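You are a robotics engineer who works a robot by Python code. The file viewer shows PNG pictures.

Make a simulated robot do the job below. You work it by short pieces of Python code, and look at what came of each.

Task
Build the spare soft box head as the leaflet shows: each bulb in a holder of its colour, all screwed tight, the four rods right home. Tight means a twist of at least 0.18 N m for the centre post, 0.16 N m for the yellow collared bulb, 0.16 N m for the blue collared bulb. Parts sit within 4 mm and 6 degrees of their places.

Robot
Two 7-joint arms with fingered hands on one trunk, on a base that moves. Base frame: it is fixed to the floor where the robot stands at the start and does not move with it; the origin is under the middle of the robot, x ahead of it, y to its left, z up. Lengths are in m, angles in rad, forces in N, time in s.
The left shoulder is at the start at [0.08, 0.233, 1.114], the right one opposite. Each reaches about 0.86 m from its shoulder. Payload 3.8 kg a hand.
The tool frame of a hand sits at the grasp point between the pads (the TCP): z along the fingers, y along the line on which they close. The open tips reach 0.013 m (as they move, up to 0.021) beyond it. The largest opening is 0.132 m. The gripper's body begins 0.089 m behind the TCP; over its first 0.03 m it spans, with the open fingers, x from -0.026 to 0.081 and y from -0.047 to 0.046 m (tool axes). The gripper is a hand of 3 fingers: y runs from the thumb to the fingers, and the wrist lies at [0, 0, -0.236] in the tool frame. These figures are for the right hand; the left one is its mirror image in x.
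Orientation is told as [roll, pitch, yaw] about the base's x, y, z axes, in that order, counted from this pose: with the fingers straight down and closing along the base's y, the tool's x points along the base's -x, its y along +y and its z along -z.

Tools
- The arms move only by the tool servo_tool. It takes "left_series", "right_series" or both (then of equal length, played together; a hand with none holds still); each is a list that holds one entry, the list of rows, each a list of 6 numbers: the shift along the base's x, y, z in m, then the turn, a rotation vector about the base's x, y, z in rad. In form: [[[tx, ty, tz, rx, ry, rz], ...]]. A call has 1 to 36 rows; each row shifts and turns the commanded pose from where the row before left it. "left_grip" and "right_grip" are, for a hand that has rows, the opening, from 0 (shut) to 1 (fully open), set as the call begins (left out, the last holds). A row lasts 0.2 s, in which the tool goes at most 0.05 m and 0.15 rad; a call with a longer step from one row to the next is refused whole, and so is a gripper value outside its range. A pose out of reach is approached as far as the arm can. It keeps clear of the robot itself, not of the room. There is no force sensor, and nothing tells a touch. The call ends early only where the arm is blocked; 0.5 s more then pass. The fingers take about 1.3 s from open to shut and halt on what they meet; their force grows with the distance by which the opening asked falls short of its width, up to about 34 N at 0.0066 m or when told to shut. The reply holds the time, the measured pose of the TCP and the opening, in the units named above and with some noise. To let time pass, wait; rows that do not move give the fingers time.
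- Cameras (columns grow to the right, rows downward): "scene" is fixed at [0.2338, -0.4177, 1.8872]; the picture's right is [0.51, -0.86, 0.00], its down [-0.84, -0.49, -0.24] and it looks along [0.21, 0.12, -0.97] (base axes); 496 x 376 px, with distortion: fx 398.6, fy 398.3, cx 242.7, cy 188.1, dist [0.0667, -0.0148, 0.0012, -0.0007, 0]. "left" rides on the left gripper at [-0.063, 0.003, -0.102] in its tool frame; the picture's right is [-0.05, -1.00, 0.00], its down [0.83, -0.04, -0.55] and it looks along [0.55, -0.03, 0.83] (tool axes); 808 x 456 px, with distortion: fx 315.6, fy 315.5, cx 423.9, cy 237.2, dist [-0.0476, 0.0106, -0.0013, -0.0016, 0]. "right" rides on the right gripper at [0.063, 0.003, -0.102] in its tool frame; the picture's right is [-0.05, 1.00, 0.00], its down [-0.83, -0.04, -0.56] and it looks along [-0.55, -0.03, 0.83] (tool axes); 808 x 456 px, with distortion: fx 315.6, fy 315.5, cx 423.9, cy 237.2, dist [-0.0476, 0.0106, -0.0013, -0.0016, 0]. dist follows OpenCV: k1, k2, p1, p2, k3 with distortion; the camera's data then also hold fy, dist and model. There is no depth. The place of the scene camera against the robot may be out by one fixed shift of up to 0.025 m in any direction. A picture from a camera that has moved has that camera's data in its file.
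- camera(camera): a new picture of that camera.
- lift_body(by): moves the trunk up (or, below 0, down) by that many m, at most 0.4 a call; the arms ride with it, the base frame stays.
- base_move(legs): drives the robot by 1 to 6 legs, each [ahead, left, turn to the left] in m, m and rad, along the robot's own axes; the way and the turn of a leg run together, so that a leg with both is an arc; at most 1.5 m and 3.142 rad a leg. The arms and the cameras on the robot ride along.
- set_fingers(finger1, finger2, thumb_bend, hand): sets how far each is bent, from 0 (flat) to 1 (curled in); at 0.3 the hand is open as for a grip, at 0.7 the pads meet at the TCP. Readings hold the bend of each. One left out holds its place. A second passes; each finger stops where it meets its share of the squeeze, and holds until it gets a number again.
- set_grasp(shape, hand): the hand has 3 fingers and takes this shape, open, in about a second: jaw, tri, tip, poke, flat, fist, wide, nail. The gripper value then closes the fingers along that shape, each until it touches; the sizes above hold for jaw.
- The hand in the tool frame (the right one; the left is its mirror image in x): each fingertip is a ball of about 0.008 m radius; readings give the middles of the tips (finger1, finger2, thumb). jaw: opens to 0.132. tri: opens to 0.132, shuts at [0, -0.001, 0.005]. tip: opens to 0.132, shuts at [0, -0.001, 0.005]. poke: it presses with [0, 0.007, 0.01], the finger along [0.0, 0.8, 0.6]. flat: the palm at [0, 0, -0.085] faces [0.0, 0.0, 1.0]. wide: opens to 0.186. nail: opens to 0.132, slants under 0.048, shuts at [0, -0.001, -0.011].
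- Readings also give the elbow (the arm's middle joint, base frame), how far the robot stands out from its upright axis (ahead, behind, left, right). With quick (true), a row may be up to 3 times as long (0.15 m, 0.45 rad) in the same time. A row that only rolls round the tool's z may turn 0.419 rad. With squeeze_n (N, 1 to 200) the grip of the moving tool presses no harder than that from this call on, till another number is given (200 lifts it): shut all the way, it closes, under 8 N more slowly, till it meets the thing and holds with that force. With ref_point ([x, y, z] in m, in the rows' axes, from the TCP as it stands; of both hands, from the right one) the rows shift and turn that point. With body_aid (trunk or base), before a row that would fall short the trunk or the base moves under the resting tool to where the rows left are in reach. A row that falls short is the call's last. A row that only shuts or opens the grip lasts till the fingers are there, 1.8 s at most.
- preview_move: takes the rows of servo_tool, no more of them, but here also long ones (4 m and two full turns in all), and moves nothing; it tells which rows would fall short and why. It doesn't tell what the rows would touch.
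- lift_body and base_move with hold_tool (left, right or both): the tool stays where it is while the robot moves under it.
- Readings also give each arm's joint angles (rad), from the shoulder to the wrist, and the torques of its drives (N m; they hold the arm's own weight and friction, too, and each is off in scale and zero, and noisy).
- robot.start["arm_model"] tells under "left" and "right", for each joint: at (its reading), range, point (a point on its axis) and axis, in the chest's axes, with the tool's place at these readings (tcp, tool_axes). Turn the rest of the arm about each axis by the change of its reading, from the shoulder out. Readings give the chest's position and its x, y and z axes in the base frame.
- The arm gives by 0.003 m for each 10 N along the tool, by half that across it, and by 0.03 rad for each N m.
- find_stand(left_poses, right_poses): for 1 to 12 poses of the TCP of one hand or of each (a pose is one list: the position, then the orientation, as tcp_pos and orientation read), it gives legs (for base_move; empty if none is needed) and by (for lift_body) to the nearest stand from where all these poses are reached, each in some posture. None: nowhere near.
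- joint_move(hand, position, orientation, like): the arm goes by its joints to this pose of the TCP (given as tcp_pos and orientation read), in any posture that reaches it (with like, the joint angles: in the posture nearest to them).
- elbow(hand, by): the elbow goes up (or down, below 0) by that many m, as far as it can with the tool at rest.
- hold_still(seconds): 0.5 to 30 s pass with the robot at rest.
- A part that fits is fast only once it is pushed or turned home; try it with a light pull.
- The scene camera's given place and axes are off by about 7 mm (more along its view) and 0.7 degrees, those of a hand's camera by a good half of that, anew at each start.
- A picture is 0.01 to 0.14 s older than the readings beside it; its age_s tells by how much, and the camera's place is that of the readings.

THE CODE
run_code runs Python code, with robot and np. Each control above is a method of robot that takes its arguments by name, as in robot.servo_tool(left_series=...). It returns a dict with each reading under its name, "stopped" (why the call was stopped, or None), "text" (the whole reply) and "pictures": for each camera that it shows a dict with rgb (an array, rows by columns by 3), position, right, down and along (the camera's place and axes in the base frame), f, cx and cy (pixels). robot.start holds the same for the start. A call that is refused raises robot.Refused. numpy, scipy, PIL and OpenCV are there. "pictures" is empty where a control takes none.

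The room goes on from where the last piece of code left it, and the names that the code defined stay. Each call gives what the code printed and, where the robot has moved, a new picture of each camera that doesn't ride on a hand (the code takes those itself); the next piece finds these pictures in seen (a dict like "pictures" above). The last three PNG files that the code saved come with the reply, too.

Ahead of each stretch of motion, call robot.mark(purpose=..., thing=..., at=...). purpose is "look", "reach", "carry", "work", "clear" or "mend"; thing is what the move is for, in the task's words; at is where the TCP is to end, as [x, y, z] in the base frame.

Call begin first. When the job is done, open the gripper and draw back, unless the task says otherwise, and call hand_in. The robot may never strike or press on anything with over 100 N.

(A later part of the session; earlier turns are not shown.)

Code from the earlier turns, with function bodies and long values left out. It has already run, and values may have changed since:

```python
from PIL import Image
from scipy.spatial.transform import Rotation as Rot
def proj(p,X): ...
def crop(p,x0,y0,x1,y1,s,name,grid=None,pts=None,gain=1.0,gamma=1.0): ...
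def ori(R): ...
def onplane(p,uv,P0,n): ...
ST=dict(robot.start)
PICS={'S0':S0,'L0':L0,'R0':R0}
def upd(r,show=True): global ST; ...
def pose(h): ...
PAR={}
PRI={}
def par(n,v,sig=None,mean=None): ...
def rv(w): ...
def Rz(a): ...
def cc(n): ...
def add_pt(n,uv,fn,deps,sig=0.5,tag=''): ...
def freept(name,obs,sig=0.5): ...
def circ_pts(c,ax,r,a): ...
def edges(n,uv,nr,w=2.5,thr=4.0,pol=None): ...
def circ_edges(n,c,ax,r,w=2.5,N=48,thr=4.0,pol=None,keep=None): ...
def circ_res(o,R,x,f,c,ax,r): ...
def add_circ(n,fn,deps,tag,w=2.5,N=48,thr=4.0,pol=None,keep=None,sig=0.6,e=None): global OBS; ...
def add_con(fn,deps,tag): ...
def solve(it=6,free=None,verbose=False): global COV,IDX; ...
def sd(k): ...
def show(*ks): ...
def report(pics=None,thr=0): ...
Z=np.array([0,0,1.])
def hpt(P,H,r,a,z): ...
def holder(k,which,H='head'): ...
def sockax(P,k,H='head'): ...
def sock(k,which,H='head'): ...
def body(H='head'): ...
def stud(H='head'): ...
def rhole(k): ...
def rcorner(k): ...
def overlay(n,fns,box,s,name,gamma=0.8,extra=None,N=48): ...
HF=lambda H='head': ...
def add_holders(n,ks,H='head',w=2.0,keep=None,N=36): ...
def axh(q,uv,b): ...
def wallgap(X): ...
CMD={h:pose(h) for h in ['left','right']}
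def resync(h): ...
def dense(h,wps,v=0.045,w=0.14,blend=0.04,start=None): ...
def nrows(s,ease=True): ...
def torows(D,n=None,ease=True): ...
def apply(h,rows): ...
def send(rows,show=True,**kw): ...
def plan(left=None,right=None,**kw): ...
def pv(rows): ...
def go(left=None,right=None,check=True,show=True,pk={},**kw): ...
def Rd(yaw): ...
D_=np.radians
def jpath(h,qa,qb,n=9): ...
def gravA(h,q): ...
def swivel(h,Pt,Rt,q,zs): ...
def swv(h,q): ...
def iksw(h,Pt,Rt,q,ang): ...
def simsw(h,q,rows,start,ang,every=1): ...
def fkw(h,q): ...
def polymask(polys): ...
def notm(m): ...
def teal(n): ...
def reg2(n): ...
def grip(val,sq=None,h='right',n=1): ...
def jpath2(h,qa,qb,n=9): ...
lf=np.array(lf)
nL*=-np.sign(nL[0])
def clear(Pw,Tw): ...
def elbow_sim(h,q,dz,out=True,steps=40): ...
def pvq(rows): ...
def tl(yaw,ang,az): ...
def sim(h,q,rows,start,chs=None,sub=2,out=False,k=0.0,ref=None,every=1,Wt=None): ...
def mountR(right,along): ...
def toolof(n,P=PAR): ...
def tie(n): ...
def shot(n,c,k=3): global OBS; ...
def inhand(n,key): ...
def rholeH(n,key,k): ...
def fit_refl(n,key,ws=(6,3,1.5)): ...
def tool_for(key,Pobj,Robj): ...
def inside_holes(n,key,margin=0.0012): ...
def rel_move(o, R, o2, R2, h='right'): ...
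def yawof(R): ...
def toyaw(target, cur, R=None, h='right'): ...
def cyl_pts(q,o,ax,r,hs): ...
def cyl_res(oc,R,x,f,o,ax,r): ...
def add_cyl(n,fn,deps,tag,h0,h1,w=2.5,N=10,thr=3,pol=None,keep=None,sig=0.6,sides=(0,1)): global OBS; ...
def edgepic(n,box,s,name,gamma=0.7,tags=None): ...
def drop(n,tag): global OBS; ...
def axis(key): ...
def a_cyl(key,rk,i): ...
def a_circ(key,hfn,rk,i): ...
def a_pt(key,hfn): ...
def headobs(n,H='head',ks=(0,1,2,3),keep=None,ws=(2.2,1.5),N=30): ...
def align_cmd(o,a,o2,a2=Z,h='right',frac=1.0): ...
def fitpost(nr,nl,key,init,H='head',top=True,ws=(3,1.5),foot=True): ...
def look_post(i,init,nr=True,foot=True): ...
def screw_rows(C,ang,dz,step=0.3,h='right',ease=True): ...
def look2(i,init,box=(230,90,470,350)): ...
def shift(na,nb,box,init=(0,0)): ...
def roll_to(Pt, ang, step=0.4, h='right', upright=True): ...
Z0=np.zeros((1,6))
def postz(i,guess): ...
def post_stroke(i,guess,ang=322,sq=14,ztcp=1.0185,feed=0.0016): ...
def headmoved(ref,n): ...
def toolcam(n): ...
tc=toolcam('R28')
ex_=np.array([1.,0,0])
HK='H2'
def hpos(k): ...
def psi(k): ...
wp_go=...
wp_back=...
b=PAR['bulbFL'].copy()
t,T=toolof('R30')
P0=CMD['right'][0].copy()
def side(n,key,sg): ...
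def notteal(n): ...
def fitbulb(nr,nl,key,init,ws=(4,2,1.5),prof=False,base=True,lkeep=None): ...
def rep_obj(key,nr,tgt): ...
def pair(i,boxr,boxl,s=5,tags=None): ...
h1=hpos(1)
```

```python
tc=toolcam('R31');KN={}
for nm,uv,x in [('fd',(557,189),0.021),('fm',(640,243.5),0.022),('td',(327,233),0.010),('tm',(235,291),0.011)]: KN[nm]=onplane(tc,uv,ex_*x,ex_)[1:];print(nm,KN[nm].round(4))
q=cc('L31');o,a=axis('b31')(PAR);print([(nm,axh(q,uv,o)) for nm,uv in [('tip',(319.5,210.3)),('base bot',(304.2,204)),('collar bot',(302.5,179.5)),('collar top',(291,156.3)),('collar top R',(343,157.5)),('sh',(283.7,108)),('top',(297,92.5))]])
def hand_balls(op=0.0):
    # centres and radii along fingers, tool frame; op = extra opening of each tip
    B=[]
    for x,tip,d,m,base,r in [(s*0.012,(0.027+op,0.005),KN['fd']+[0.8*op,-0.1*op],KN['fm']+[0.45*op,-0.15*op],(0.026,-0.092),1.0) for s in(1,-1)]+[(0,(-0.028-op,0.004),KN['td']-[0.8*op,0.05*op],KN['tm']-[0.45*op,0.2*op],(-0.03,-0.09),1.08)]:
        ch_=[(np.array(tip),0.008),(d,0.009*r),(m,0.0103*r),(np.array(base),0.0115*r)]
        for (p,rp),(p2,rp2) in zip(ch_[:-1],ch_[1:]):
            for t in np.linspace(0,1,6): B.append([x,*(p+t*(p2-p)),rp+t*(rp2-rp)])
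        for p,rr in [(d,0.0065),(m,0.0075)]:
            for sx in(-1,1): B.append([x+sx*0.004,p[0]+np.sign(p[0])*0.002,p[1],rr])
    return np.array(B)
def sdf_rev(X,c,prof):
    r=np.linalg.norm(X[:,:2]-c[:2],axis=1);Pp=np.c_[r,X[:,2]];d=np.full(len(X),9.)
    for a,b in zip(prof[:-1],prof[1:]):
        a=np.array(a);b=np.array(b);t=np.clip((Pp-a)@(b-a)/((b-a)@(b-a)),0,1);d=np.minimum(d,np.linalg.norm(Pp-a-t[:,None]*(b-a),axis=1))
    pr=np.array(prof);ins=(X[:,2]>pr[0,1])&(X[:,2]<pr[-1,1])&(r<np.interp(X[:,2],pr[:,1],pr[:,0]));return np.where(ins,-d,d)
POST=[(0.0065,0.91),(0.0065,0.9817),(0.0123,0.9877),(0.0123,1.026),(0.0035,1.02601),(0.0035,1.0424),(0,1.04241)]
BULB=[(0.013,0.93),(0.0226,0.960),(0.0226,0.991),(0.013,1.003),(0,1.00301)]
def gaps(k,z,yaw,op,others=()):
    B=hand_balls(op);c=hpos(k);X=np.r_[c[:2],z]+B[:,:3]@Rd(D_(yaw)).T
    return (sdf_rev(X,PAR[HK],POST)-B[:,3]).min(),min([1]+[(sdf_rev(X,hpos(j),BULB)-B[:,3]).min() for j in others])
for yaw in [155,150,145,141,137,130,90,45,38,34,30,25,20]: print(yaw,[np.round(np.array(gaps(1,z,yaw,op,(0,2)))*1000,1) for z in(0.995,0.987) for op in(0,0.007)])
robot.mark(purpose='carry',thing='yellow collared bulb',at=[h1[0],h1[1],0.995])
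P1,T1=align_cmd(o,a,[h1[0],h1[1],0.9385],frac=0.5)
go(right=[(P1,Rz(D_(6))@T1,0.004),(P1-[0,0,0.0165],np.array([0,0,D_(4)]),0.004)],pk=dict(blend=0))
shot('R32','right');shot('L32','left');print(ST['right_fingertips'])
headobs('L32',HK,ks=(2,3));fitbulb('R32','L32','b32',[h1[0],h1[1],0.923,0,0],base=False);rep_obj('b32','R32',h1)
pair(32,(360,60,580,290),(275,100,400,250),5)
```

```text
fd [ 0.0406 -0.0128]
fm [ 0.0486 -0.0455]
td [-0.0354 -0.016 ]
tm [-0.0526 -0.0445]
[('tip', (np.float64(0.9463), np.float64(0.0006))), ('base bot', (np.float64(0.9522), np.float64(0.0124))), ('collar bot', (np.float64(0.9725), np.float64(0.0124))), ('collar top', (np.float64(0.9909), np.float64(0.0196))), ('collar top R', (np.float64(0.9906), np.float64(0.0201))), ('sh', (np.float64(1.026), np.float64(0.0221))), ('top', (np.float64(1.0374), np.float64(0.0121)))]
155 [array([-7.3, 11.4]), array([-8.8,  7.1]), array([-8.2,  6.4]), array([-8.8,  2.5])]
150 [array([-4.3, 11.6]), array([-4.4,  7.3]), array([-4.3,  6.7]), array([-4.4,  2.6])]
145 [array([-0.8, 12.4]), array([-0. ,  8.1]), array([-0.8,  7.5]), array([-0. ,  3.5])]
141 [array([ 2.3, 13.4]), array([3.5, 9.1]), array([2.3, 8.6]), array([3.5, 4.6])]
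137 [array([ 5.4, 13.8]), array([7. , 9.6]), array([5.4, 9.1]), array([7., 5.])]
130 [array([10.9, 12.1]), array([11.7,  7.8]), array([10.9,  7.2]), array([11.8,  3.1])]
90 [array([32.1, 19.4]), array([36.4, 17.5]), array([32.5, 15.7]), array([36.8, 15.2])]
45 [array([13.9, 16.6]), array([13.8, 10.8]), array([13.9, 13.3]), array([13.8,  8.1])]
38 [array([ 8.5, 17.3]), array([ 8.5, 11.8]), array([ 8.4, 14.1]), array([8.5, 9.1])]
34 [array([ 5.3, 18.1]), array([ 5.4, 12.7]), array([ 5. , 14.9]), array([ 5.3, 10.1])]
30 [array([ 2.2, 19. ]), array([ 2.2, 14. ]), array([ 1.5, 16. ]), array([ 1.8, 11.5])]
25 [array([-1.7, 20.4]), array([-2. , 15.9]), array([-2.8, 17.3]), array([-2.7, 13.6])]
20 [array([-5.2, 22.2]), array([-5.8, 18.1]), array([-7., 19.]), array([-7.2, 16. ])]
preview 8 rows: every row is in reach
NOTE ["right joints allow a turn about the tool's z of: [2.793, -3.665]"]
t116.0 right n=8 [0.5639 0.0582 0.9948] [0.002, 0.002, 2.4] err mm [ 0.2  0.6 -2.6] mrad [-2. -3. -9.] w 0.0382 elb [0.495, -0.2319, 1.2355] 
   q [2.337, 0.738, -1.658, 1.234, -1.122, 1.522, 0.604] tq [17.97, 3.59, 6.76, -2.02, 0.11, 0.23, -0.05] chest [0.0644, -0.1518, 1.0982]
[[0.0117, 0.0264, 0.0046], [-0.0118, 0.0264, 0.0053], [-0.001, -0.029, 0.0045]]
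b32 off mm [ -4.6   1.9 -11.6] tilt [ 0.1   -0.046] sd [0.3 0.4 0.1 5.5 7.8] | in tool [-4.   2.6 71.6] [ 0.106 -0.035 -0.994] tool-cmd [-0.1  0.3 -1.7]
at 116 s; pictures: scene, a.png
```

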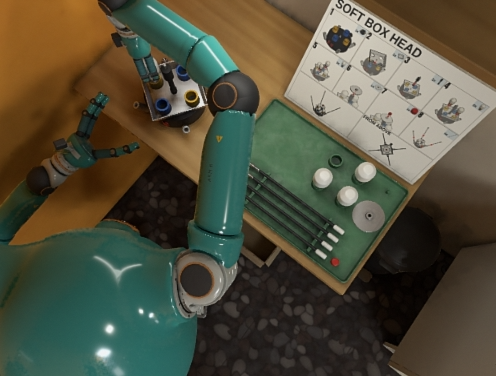

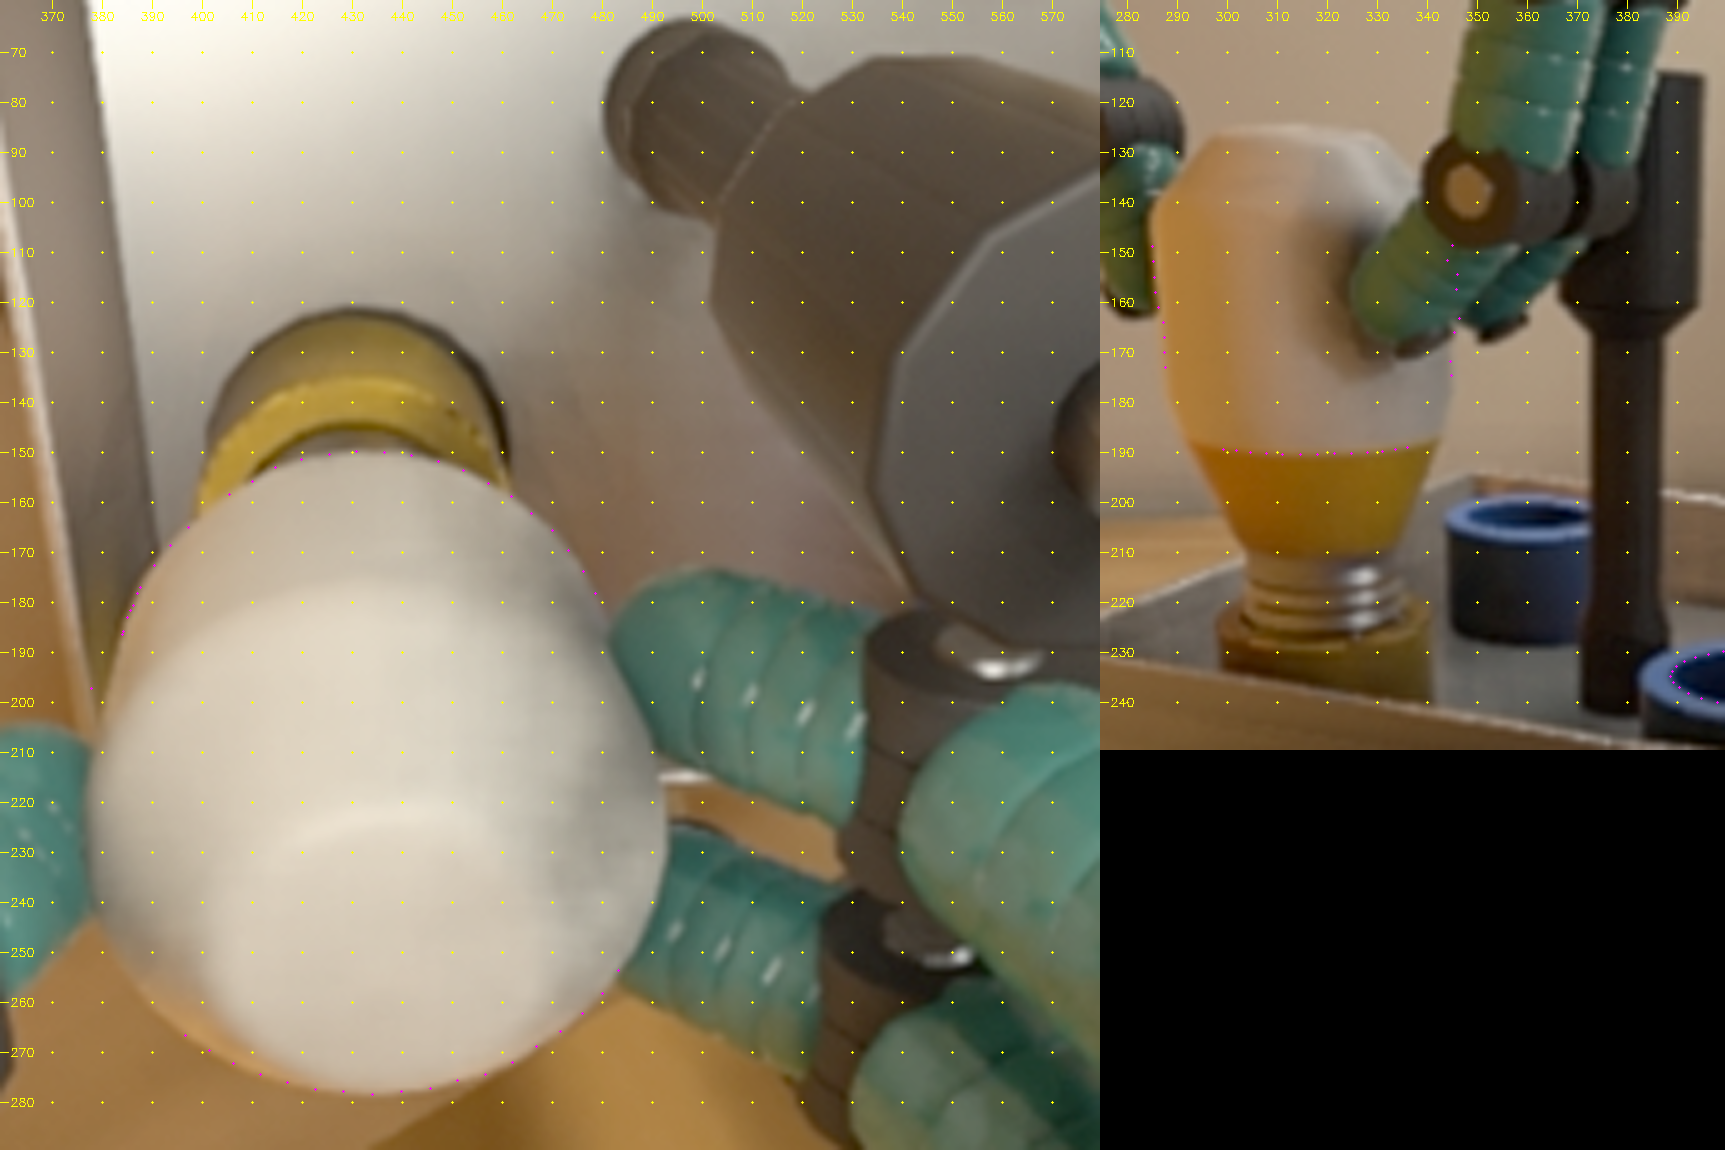

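```python
import inspect
print({k:v for k,v in ST.items() if k.startswith('right') or 'roll' in k})
PAR['bh'][2]=0.0447; m,s=PRI['bh']; m[2]=0.0447; s[2]=0.001
print(PAR['bq'],PRI['bq'])
drop('L32','b');drop('R32','b')
shot('R33','right');shot('L33','left')
Image.fromarray(np.vstack([PICS['R33']['rgb'],PICS['L33']['rgb']])).save('a.png')
```

```text
{'right_tcp_pos': [0.5639, 0.0582, 0.9948], 'right_orientation': [0.002, 0.002, 2.4], 'right_gripper_width': 0.0382, 'right_shape': 'jaw', 'right_bend': [0.59, 0.59, 0.59], 'right_fingertips': [[0.0117, 0.0264, 0.0046], [-0.0118, 0.0264, 0.0053], [-0.001, -0.029, 0.0045]], 'right_joint angles': [2.337, 0.738, -1.658, 1.234, -1.122, 1.522, 0.604], 'right_joint torques': [17.97, 3.59, 6.76, -2.02, 0.11, 0.23, -0.05], 'right_elbow': [0.495, -0.2319, 1.2355], "right joints allow a turn about the tool's z of": [2.793, -3.665]}
[0.02252026 0.01258134 0.0195     0.02205768] (array([0.0226, 0.0128, 0.0195, 0.0226]), array([0.0001, 0.001 , 0.001 , 0.0005]))
at 116 s; pictures: a.png
```

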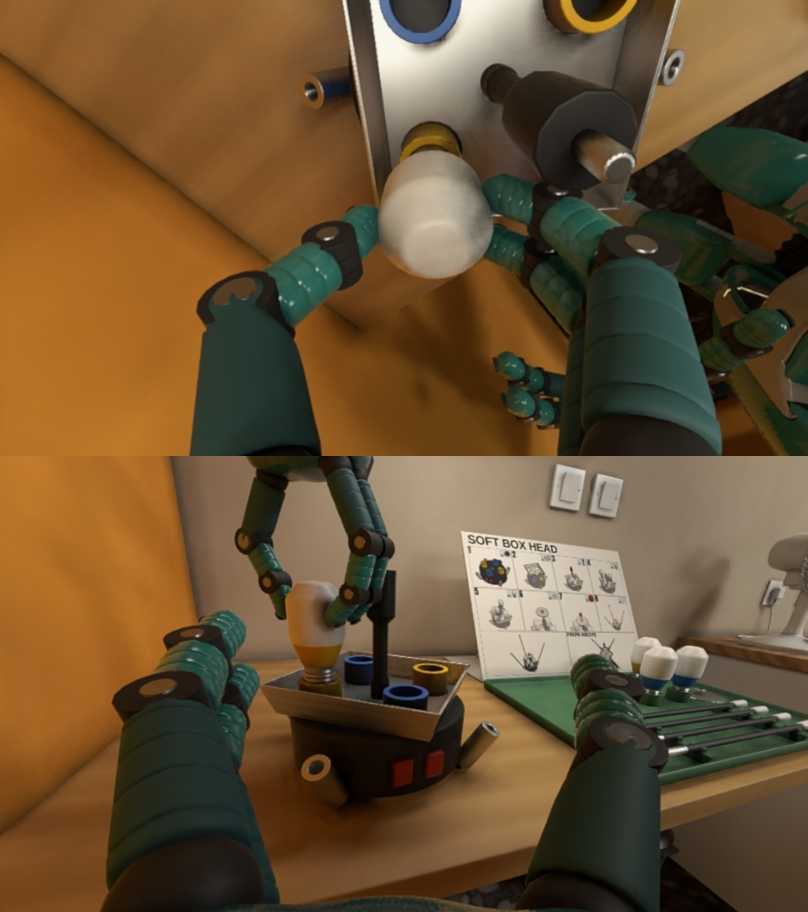

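```python
print(hpos(1))
robot.mark(purpose='carry',thing='yellow bulb',at=[0.5637,0.0576,0.991])
r=send({'right':np.array([[0,0,-0.002,0,0,0],[0,0,-0.002,0,0,0]])})
shot('R34','right');shot('L34','left')
print(shift('L33','L34',(295,180,340,212)), shift('L33','L34',(300,220,345,240)))
crop(PICS['L34'],260,100,420,260,5,'a.png',grid=10,gamma=0.7)
```

```text
[0.56369417 0.05672388 0.93563498]
NOTE ["right joints allow a turn about the tool's z of: [2.793, -3.665]"]
t116.7 right n=2 [0.5631 0.0577 0.995 ] [0.0, 0.002, 2.402] err mm [-0.6  0.1  1.6] mrad [-1. -5. -7.] w 0.0385 elb [0.4969, -0.2348, 1.2353] 
   q [2.334, 0.74, -1.656, 1.237, -1.124, 1.517, 0.606] tq [15.32, 2.53, 4.8, -0.51, 0.58, 0.3, 0.06] chest [0.064, -0.152, 1.0983]
[-0.18  1.37] [-0.19  0.42]
at 117 s; pictures: scene, a.png
```

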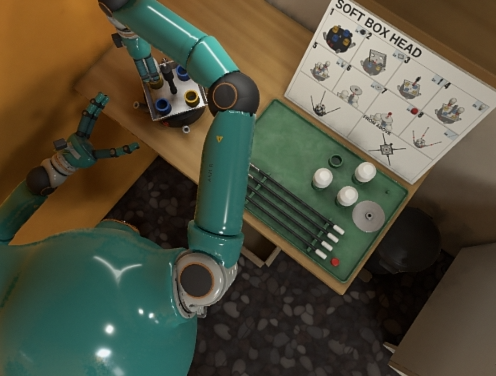

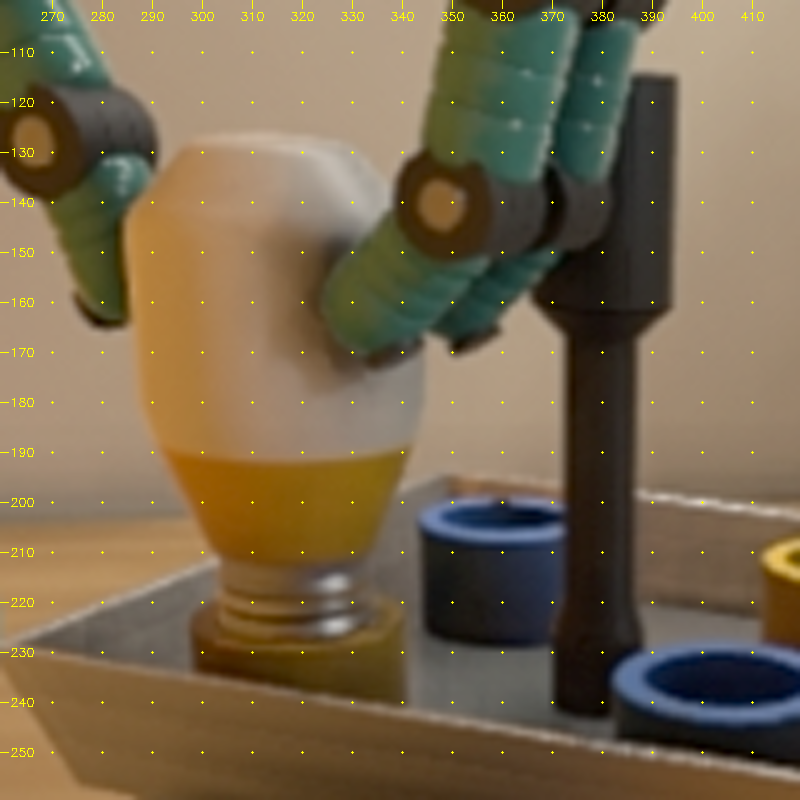

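```python
robot.mark(purpose='work',thing='yellow bulb',at=[0.5637,0.0567,0.992])
C=hpos(1)
print([ (y,np.round(gaps(1,0.993,y,0.0)[0]*1000,1)) for y in (140,138,90,34,32,30)])
rows=screw_rows(C,D_(-105),-0.0005,step=0.35)
if pv({'right':rows}):
    r=send({'right':rows})
shot('R35','right');shot('L35','left')
print(shift('L34','L35',(295,183,340,210)))
crop(PICS['L35'],260,100,420,260,5,'a.png',grid=10,gamma=0.7)
```

```text
[(140, np.float64(3.0)), (138, np.float64(4.6)), (90, np.float64(32.1)), (34, np.float64(5.2)), (32, np.float64(3.6)), (30, np.float64(2.0))]
preview 7 rows: every row is in reach
NOTE ["right joints allow a turn about the tool's z of: [0.873, -5.411]"]
t118.5 right n=7 [0.5646 0.057  0.9945] [0.004, -0.003, 0.571] err mm [0.  0.5 1.6] mrad [ 2. -0. -5.] w 0.0386 elb [0.4793, -0.2281, 1.2652] 
   q [2.459, 0.716, -1.911, 1.241, -0.934, 1.384, 2.358] tq [15.42, 1.75, 4.49, -1.7, 0.83, 0.31, 0.06] chest [0.0636, -0.1543, 1.1003]
[0.5  0.74]
at 118 s; pictures: scene, a.png
```

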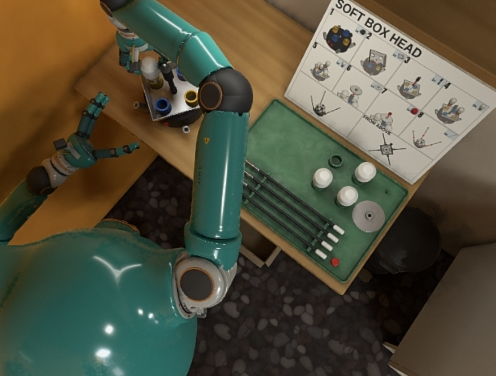

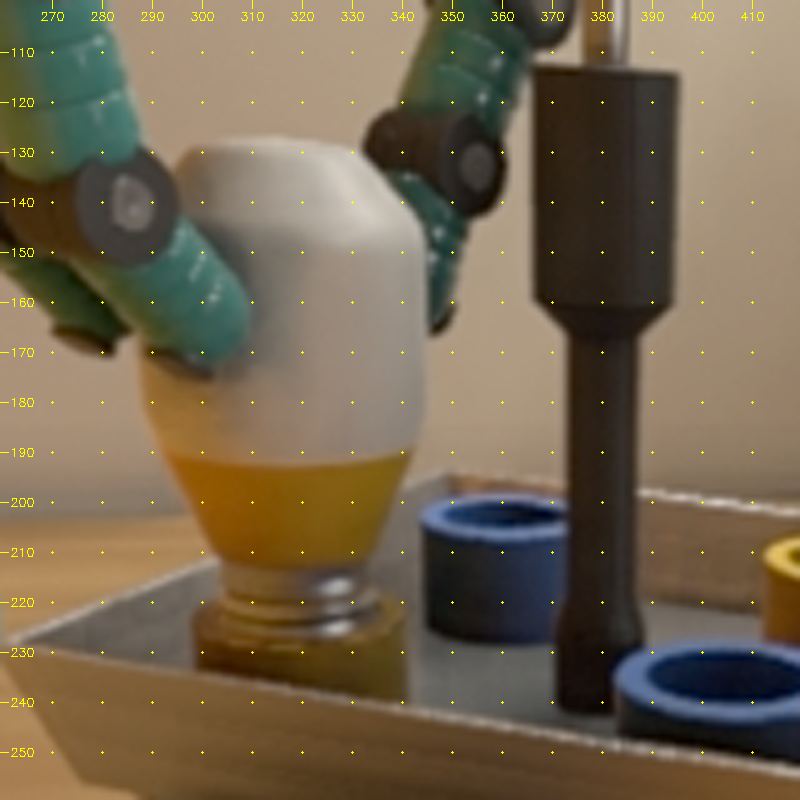

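```python
def bdrop(a,b,box=(297,184,336,208),ref=((380,224,425,246),(343,195,372,226)),init=(0,0)):
    s=shift(a,b,box,init);r_=np.mean([shift(a,b,x) for x in ref],axis=0);print('bulb',s,'ref',r_,'rel px',(s-r_).round(2));return s-r_
bdrop('L33','L34');bdrop('L34','L35')
print(ST['right_fingertips'],ST['right_bend'])
```

```text
bulb [-0.07  1.46] ref [-0.32   0.235] rel px [0.25 1.23]
bulb [0.72 0.85] ref [ 0.36  -0.445] rel px [0.36 1.3 ]
[[0.0117, 0.0264, 0.0046], [-0.0117, 0.0262, 0.0048], [-0.001, -0.029, 0.0045]] [0.59, 0.59, 0.58]
at 118 s; pictures: none, as the robot has not moved
```

```python
LOGS=[]
def stroke(k,y0,y1,z,op=0.42,sq=8,C=None,dzp=0.0036,step=0.38,show=False):
    C=hpos(k) if C is None else C
    yaw=np.degrees(ori(CMD['right'][1])[2]);ang=(y0-yaw)%360
    r=send({'right':np.vstack([Z0,roll_to([C[0],C[1],z],D_(ang))])},right_grip=op,show=False)
    t0=ST['right_joint torques'][6]
    if r['stopped']: raise RuntimeError('stopped')
    r=send({'right':np.vstack([Z0,screw_rows(C,D_(y1-y0),dzp*(y1-y0)/360,step=step)])},right_grip=0,squeeze_n=sq,show=False)
    P_,R_=pose('right');e=Rot.from_matrix(R_@CMD['right'][1].T).as_rotvec()*1000
    print('t',ST['time_s'],'P',P_,'err',((P_-CMD['right'][0])*1000).round(1),'mrad',e.round(0),'w',ST['right_gripper_width'],'J7 free',t0,'J7',ST['right_joint torques'][6],'tq',ST['right_joint torques'][:6],'q',ST['right_joint angles'])
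    LOGS.append((k,ST['time_s'],t0,ST['right_joint torques'][6]))
    if r['stopped']: raise RuntimeError('stopped')
    return ST['right_joint torques'][6]
_send0=send
print(np.shape(Z0))
last='L35'
for i in range(2):
    t=stroke(1,138,33,0.9945-0.0008*i)
    n=f'L{36+i}';shot(n,'left');bdrop(last,n,init=(0,1));last=n
    if t>0.17: break
crop(PICS[last],260,100,420,260,5,'a.png',grid=10,gamma=0.7)
```

```text
(1, 6)
NOTE ["right joints allow a turn about the tool's z of: [2.793, -3.665]"]
NOTE ["right joints allow a turn about the tool's z of: [0.873, -5.411]"]
t 123.9 P [0.564  0.0571 0.9917] err [ 0.3  0.4 -1.8] mrad [ 1. -4. -7.] w 0.0373 J7 free -0.03 J7 -0.02 tq [16.81, 2.82, 5.99, -1.94, 0.5, 0.23] q [2.461, 0.716, -1.916, 1.251, -0.935, 1.377, 2.367]
bulb [0.64 4.15] ref [0.275 2.33 ] rel px [0.36 1.82]
NOTE ["right joints allow a turn about the tool's z of: [2.793, -3.665]"]
NOTE ["right joints allow a turn about the tool's z of: [0.873, -5.411]"]
t 129.0 P [0.5646 0.0568 0.991 ] err [ 0.9  0.1 -1.7] mrad [-2.  3. -2.] w 0.0377 J7 free 0.04 J7 -0.01 tq [18.45, 3.52, 5.98, -2.4, 0.01, -0.1] q [2.428, 0.717, -1.878, 1.244, -0.963, 1.395, 2.37]
bulb [-0.19 -1.17] ref [-0.305 -2.14 ] rel px [0.12 0.97]
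at 129 s; pictures: scene, a.png
```

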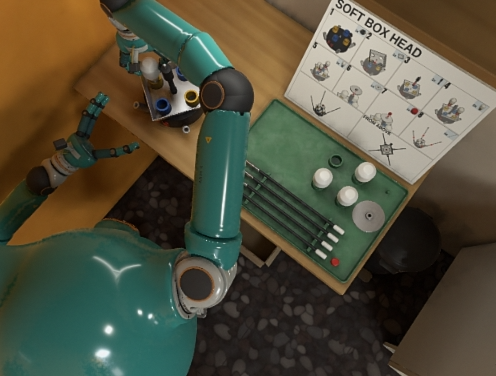

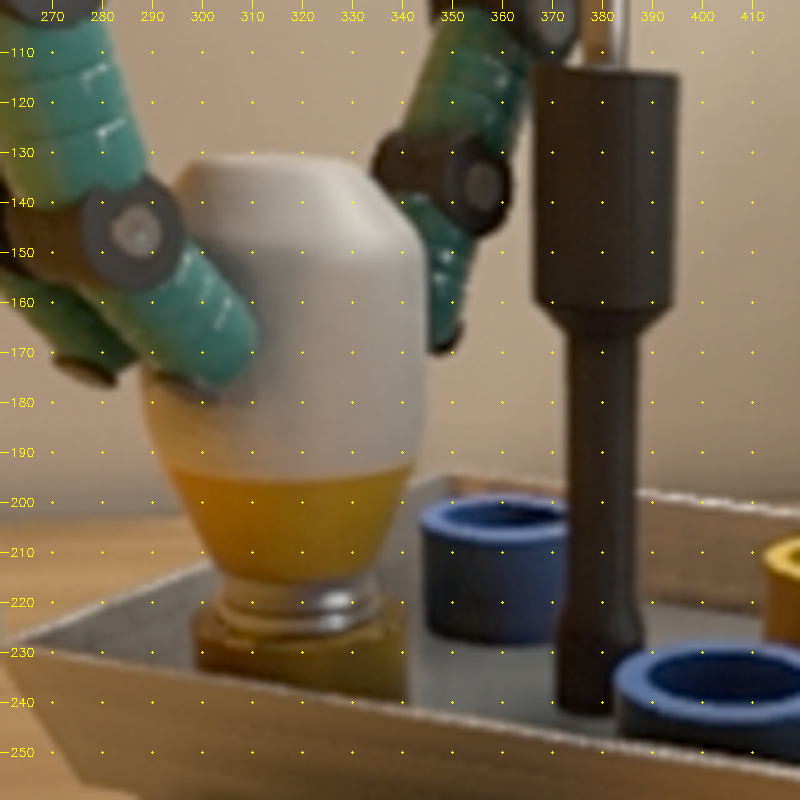

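```python
def send(rows,show=True,**kw):
    n=len(next(iter(rows.values())));r=None
    for i in range(0,n,36):
        a={h+'_series':[np.round(rows[h][i:i+36],6).tolist()] for h in rows}
        r=robot.servo_tool(**a,**(kw if i==0 else {}));upd(r,False)
        for h in rows: apply(h,np.array(rows[h][i:i+36]))
        if r['stopped']: print('STOPPED',r['stopped']);break
    extra=[l for l in r['text'].split('\n') if not l.startswith(('left_','right_','time_s','trunk travel','robot x','stands out','chest ')) and 'joints allow a turn' not in l]
    if extra: print('NOTE',extra)
    if show:
        for h in rows:
            P_,R_=pose(h)
            print(f"t{r['time_s']} {h} n={n}",P_,ST[h+'_orientation'],'err mm',((P_-CMD[h][0])*1000).round(1),'mrad',(Rot.from_matrix(R_@CMD[h][1].T).as_rotvec()*1000).round(0),'w',ST[h+'_gripper_width'],'elb',ST[h+'_elbow'],'\n   q',ST[h+'_joint angles'],'tq',ST[h+'_joint torques'],'chest',ST['chest position'])
    return r
idx=38
for i in range(3):
    t=stroke(1,138,33,0.9930-0.0007*i)
    n=f'L{idx}';idx+=1;shot(n,'left');d=bdrop(last,n,init=(0,1));last=n
    if t>0.13 or d[1]<0.5: break
crop(PICS[last],260,100,420,260,5,'a.png',grid=10,gamma=0.7)
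```

```text
t 134.1 P [0.562  0.0561 0.9899] err [-1.7 -0.6 -2. ] mrad [-2.  1. -3.] w 0.0379 J7 free 0.06 J7 0.11 tq [18.89, 4.75, 6.58, -2.79, 0.16, -0.04] q [2.443, 0.714, -1.897, 1.244, -0.948, 1.389, 2.365]
bulb [0.13 0.85] ref [ 0.13 -0.15] rel px [0. 1.]
t 139.4 P [0.5632 0.057  0.9895] err [-0.5  0.3 -1.7] mrad [ 1. -2. -4.] w 0.0384 J7 free -0.04 J7 0.03 tq [18.08, 2.78, 5.88, -1.83, 0.79, 0.46] q [2.426, 0.719, -1.876, 1.25, -0.97, 1.389, 2.379]
bulb [0.18 1.  ] ref [ 0.17 -0.15] rel px [0.01 1.15]
t 144.5 P [0.5629 0.0576 0.9905] err [-0.8  0.9 -0. ] mrad [-2. -2. -3.] w 0.0365 J7 free 0.08 J7 0.03 tq [18.55, 2.78, 6.52, -1.75, 0.86, -0.17] q [2.461, 0.717, -1.904, 1.251, -0.944, 1.386, 2.37]
bulb [-0.6   2.29] ref [-0.565  0.88 ] rel px [-0.04  1.41]
at 145 s; pictures: scene, a.png
```

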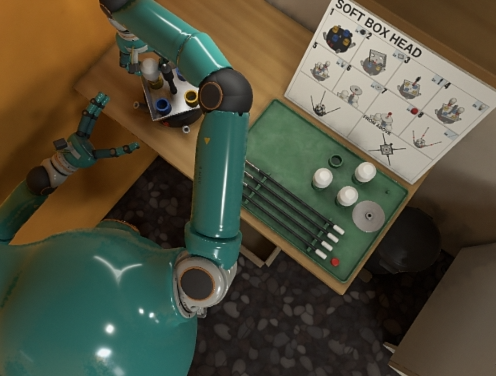

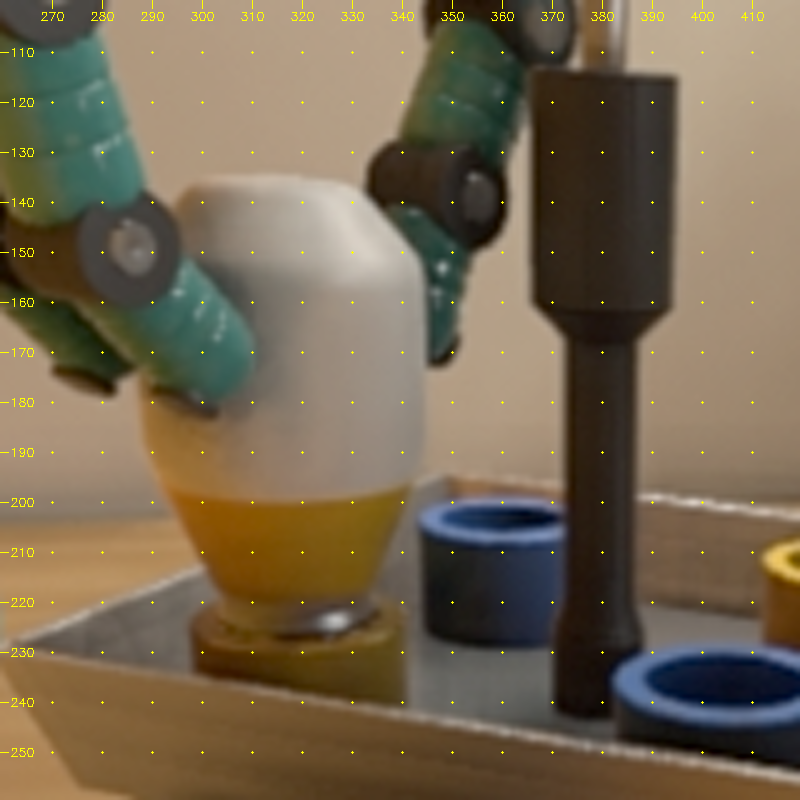

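```python
for i in range(3):
    t=stroke(1,138,33,0.9908-0.0007*i)
    n=f'L{idx}';idx+=1;shot(n,'left');d=bdrop(last,n,box=(297,188,336,212),init=(0,1));last=n
    if t>0.13 or d[1]<0.5: break
crop(PICS[last],260,100,420,260,5,'a.png',grid=10,gamma=0.7)
```

```text
t 150.2 P [0.5632 0.0575 0.9885] err [-0.5  0.8 -1.2] mrad [ 0.  1. -3.] w 0.0388 J7 free 0.06 J7 -0.06 tq [19.04, 3.45, 7.34, -2.52, 0.31, -0.31] q [2.433, 0.716, -1.881, 1.244, -0.962, 1.391, 2.372]
bulb [0.25 0.6 ] ref [ 0.19 -0.57] rel px [0.06 1.17]
t 155.4 P [0.5628 0.0562 0.989 ] err [-0.9 -0.5 -0. ] mrad [-2. -1. -7.] w 0.0377 J7 free 0.06 J7 0.1 tq [18.34, 3.2, 6.32, -1.64, 0.58, -0.06] q [2.421, 0.717, -1.866, 1.244, -0.976, 1.398, 2.381]
bulb [0.33 1.3 ] ref [0.075 0.07 ] rel px [0.26 1.23]
t 160.5 P [0.5637 0.0562 0.9885] err [ 0.  -0.5  0.1] mrad [-1.  1. -5.] w 0.0378 J7 free -0.01 J7 0.04 tq [17.24, 2.43, 6.43, -2.25, 0.6, -0.13] q [2.45, 0.714, -1.908, 1.248, -0.942, 1.381, 2.367]
bulb [-0.04  0.55] ref [-0.085 -0.545] rel px [0.04 1.1 ]
at 161 s; pictures: scene, a.png
```

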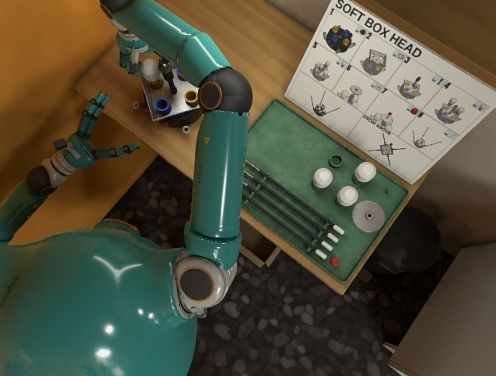

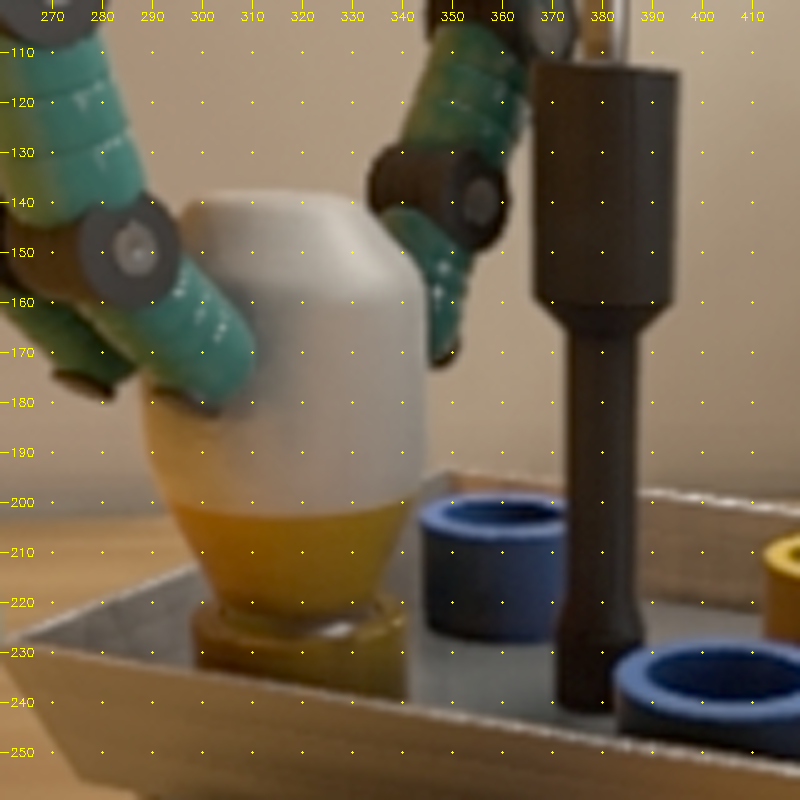

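```python
for i in range(2):
    t=stroke(1,138,33,0.9890-0.0005*i)
    n=f'L{idx}';idx+=1;shot(n,'left');d=bdrop(last,n,box=(297,190,336,214),init=(0,1));last=n
    if t>0.13 or d[1]<0.7: break
crop(PICS[last],260,100,420,260,5,'a.png',grid=10,gamma=0.7)
```

```text
t 165.8 P [0.5637 0.0573 0.9882] err [0.  0.6 0.2] mrad [ 2. -2. -6.] w 0.037 J7 free -0.07 J7 0.06 tq [18.37, 3.04, 5.84, -2.48, 0.35, 0.0] q [2.428, 0.719, -1.878, 1.251, -0.969, 1.389, 2.379]
bulb [0.12 1.71] ref [-0.125  0.49 ] rel px [0.24 1.22]
t 171.1 P [0.5639 0.0563 0.9867] err [ 0.2 -0.4 -0.8] mrad [-3.  3.  2.] w 0.0386 J7 free -0.03 J7 0.41 tq [18.51, 2.52, 6.62, -2.37, 0.76, -0.53] q [2.433, 0.717, -1.881, 1.25, -0.965, 1.393, 2.368]
bulb [0.07 0.13] ref [ 0.075 -0.47 ] rel px [-0.01  0.6 ]
at 171 s; pictures: scene, a.png
```

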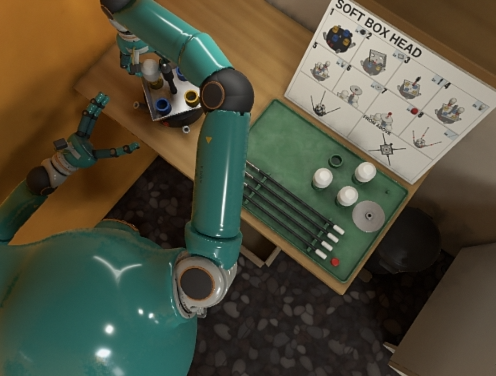

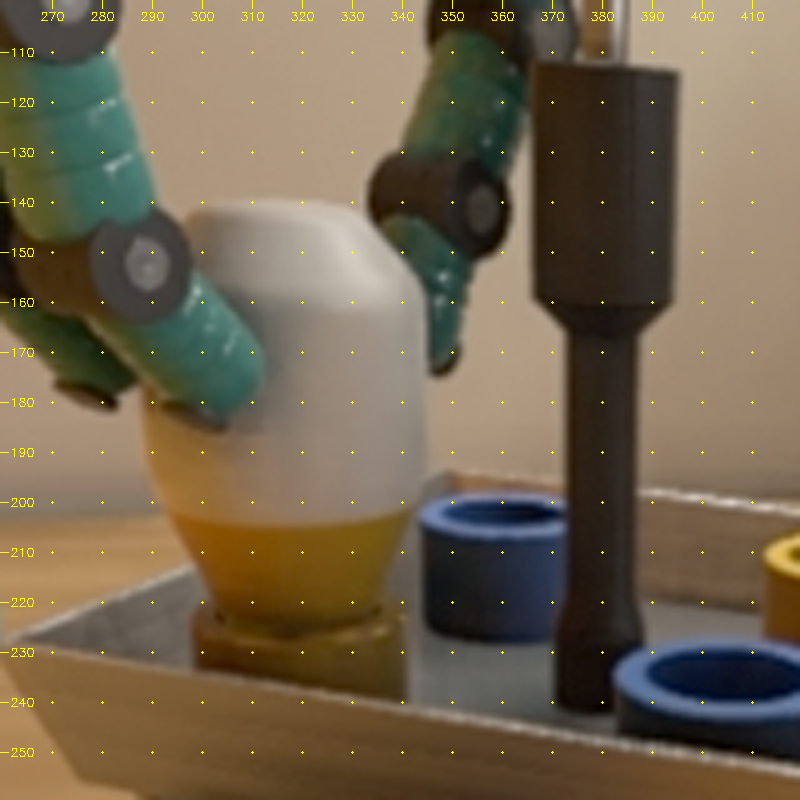

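```python
def tq7(n=8,h='right'):
    a=[]
    for i in range(n):
        r=robot.camera(camera='scene');upd(r,False);a.append(r[h+'_joint torques'])
    a=np.array(a);print('tq mean',a.mean(0).round(2),'J7',a[:,6]);return a.mean(0)
tq7()
print(LOGS, np.mean([l[2] for l in LOGS]), np.mean([l[3] for l in LOGS[:-1]]))
print(PAR['bulbFR'],PAR['bulbNL'],PAR['bulbNR'])
for k,oth in [(3,[1]),(0,[1,3]),(2,[0,1,3])]:
    print('k',k,'psi',psi(k))
    for z in (0.994,0.988):
        print(' z',z,[(y,*np.round(np.array(gaps(k,z,y,0.007,oth))*1000,1).tolist()) for y in {3:(155,153,150,100,50,47,45),0:(245,243,240,190,140,137,135),2:(231,229,226,180,125,122,120)}[k]])
```

```text
Traceback (most recent call last):
  File "code87", line 6, in <module>
    tq7()
    ~~~^^
  File "code87", line 4, in tq7
    r=robot.camera(camera='scene');upd(r,False);a.append(r[h+'_joint torques'])
                                                         ~^^^^^^^^^^^^^^^^^^^^
KeyError: 'right_joint torques'
at 171 s; pictures: none, as the robot has not moved
```

```python
print(LOGS, np.mean([l[2] for l in LOGS]), np.mean([l[3] for l in LOGS[:-1]]))
print(PAR['bulbFR'],PAR['bulbNL'],PAR['bulbNR'])
print(BULB,POST)
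for k,oth in [(3,[1]),(0,[1,3]),(2,[0,1,3])]:
    print('k',k,'psi',psi(k))
    for z in (0.994,0.988):
        print(' z',z,[(y,*np.round(np.array(gaps(k,z,y,0.007,oth))*1000,1).tolist()) for y in {3:(155,153,150,100,50,47,45),0:(245,243,240,190,140,137,135),2:(231,229,226,180,125,122,120)}[k]])
print(ST['right_fingertips'],ST['right_bend'])
```

```text
[(1, 123.9, -0.03, -0.02), (1, 129.0, 0.04, -0.01), (1, 134.1, 0.06, 0.11), (1, 139.4, -0.04, 0.03), (1, 144.5, 0.08, 0.03), (1, 150.2, 0.06, -0.06), (1, 155.4, 0.06, 0.1), (1, 160.5, -0.01, 0.04), (1, 165.8, -0.07, 0.06), (1, 171.1, -0.03, 0.41)] 0.012 0.031111111111111114
[ 0.620214   -0.53438155  0.94167421] [ 0.55270477 -0.44995385  0.94165654] [ 0.54292492 -0.52419576  0.94157075]
[(0.013, 0.93), (0.0226, 0.96), (0.0226, 0.991), (0.013, 1.003), (0, 1.00301)] [(0.0065, 0.91), (0.0065, 0.9817), (0.0123, 0.9877), (0.0123, 1.026), (0.0035, 1.02601), (0.0035, 1.0424), (0, 1.04241)]
k 3 psi 453.3114884805793
 z 0.994 [(155, 3.4, 46.6), (153, 5.1, 47.4), (150, 7.5, 48.9), (100, 38.4, 77.2), (50, 7.3, 43.1), (47, 4.7, 41.3), (45, 3.0, 40.2)]
 z 0.988 [(155, 3.2, 44.7), (153, 5.0, 45.6), (150, 7.5, 47.1), (100, 38.6, 77.2), (50, 7.3, 41.5), (47, 4.7, 39.6), (45, 3.0, 38.4)]
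k 0 psi 183.31148848057933
 z 0.994 [(245, 3.4, 13.1), (243, 5.1, 12.5), (240, 7.5, 11.7), (190, 38.4, 19.3), (140, 7.3, 8.9), (137, 4.7, 9.0), (135, 3.0, 8.4)]
 z 0.988 [(245, 3.2, 11.2), (243, 5.0, 10.5), (240, 7.5, 9.7), (190, 38.6, 18.2), (140, 7.3, 5.5), (137, 4.7, 5.6), (135, 3.0, 4.9)]
k 2 psi 363.3114884805793
 z 0.994 [(231, 3.5, 8.6), (229, 5.3, 9.2), (226, 7.7, 8.7), (180, 36.4, 17.3), (125, 6.3, 12.1), (122, 3.7, 13.0), (120, 2.0, 13.6)]
 z 0.988 [(231, 3.5, 5.1), (229, 5.3, 5.9), (226, 7.7, 5.3), (180, 36.7, 15.7), (125, 6.2, 10.1), (122, 3.6, 11.1), (120, 1.8, 11.8)]
[[0.0117, 0.0249, 0.0059], [-0.0114, 0.0266, 0.0046], [-0.0004, -0.0284, 0.004]] [0.59, 0.59, 0.58]
at 171 s; pictures: none, as the robot has not moved
```

```python
print(lf,nL)
def path_poses(rows,h='right',sub=3):
    P_,T=CMD[h];P_=P_.copy();out=[]
    for r in rows:
        for j in range(sub):
            P_=P_+r[:3]/sub;T=rv(r[3:]/sub)@T;out.append((P_.copy(),T.copy()))
    return out
CAMB=np.array([[0.063,0.003,-0.102,0.022],[0.05,0,-0.12,0.03],[0,0,-0.12,0.05],[0,0,-0.17,0.05]])
PLACED=[1]
TRAYB=['bulbFR','bulbNL','bulbNR']
BULBT=[(0.013,0.853),(0.02,0.86),(0.02,0.898),(0.0226,0.902),(0.0226,0.933),(0.013,0.9445),(0,0.94451)]
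def clear(rows,op,held=None,skip=(),h='right',verbose=True):
    B=np.vstack([hand_balls(op),CAMB]+([held] if held is not None else []));res={}
    for i,(P_,T) in enumerate(path_poses(rows,h)):
        X=P_+B[:,:3]@T.T;d={}
        d['post']=(sdf_rev(X,PAR[HK],POST)-B[:,3]).min()
        for j in PLACED: d[f'b{j}']=(sdf_rev(X,hpos(j),BULB)-B[:,3]).min()
        for b in TRAYB: d[b]=(sdf_rev(X,PAR[b],BULBT)-B[:,3]).min()
        m=(X[:,1]<-0.2)
        if m.any(): d['leaflet']=(np.abs((X[m]-np.array(lf).reshape(-1,3)[0])@nL)-B[m,3]).min()
        for k_,v in d.items():
            if k_ not in skip and (k_ not in res or v<res[k_][0]): res[k_]=(v,i/3)
    if verbose: print({k_:(round(v[0]*1000,1),round(v[1],1)) for k_,v in res.items()})
    return res
b=PAR['bulbFR'];C=hpos(1)
wps=[((C[0],C[1],1.085),Rd(D_(85)),0.035),((0.60,-0.25,1.09),Rd(D_(115))),((b[0],b[1],1.03),Rd(D_(128))),((b[0],b[1],0.965),None,0.03)]
rows=plan(right=wps,blend=0.05)['right'];print(len(rows))
clear(rows,0.014);pv({'right':rows})
```

```text
[[ 0.72788347 -0.24708928  0.8592308 ]
 [ 0.68852346 -0.66323768  0.83935377]
 [ 0.77857798 -0.55373168  1.00281275]] [-0.89134074  0.0628605   0.4489546 ]
23
{'post': (np.float64(5.5), 0.0), 'b1': (np.float64(11.4), 0.3), 'bulbFR': (np.float64(24.7), 22.7), 'bulbNL': (np.float64(77.8), 22.7), 'bulbNR': (np.float64(27.0), 22.7), 'leaflet': (np.float64(87.7), 22.7)}
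preview 23 rows: every row is in reach
at 171 s; pictures: scene
```

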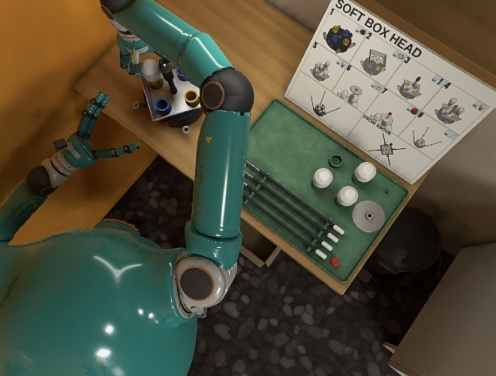

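```python
robot.mark(purpose='reach',thing='second yellow bulb',at=[b[0],b[1],0.931])
r=send({'right':np.vstack([Z0,rows])},right_grip=0.51)
shot('R47','right');shot('L47','left')
q=cc('R47')
pts=np.concatenate([proj(q,circ_pts(np.r_[PAR[k_][:2],z_],Z,r_,np.linspace(0,2*np.pi,40,endpoint=False))) for k_ in TRAYB for z_,r_ in [(0.933,0.0226),(0.9025,0.0226)]])
crop(q,200,0,700,400,2,'a.png',grid=50,pts=pts,gamma=0.8)
crop(PICS['L47'],260,100,460,300,4,'b.png',grid=10,gamma=0.7)
```

```text
t177.4 right n=24 [ 0.6191 -0.5337  0.964 ] [0.0, 0.004, 2.234] err mm [-1.1  0.7 -1. ] mrad [-3. -2. -0.] w 0.067 elb [0.3393, -0.6292, 1.1646] 
   q [2.349, 2.201, -1.859, 1.679, -1.408, 1.67, -0.23] tq [3.2, -4.31, 7.82, -0.77, 0.01, 0.02, 0.04] chest [0.0634, -0.1531, 1.0979]
at 177 s; pictures: scene, a.png, b.png
```

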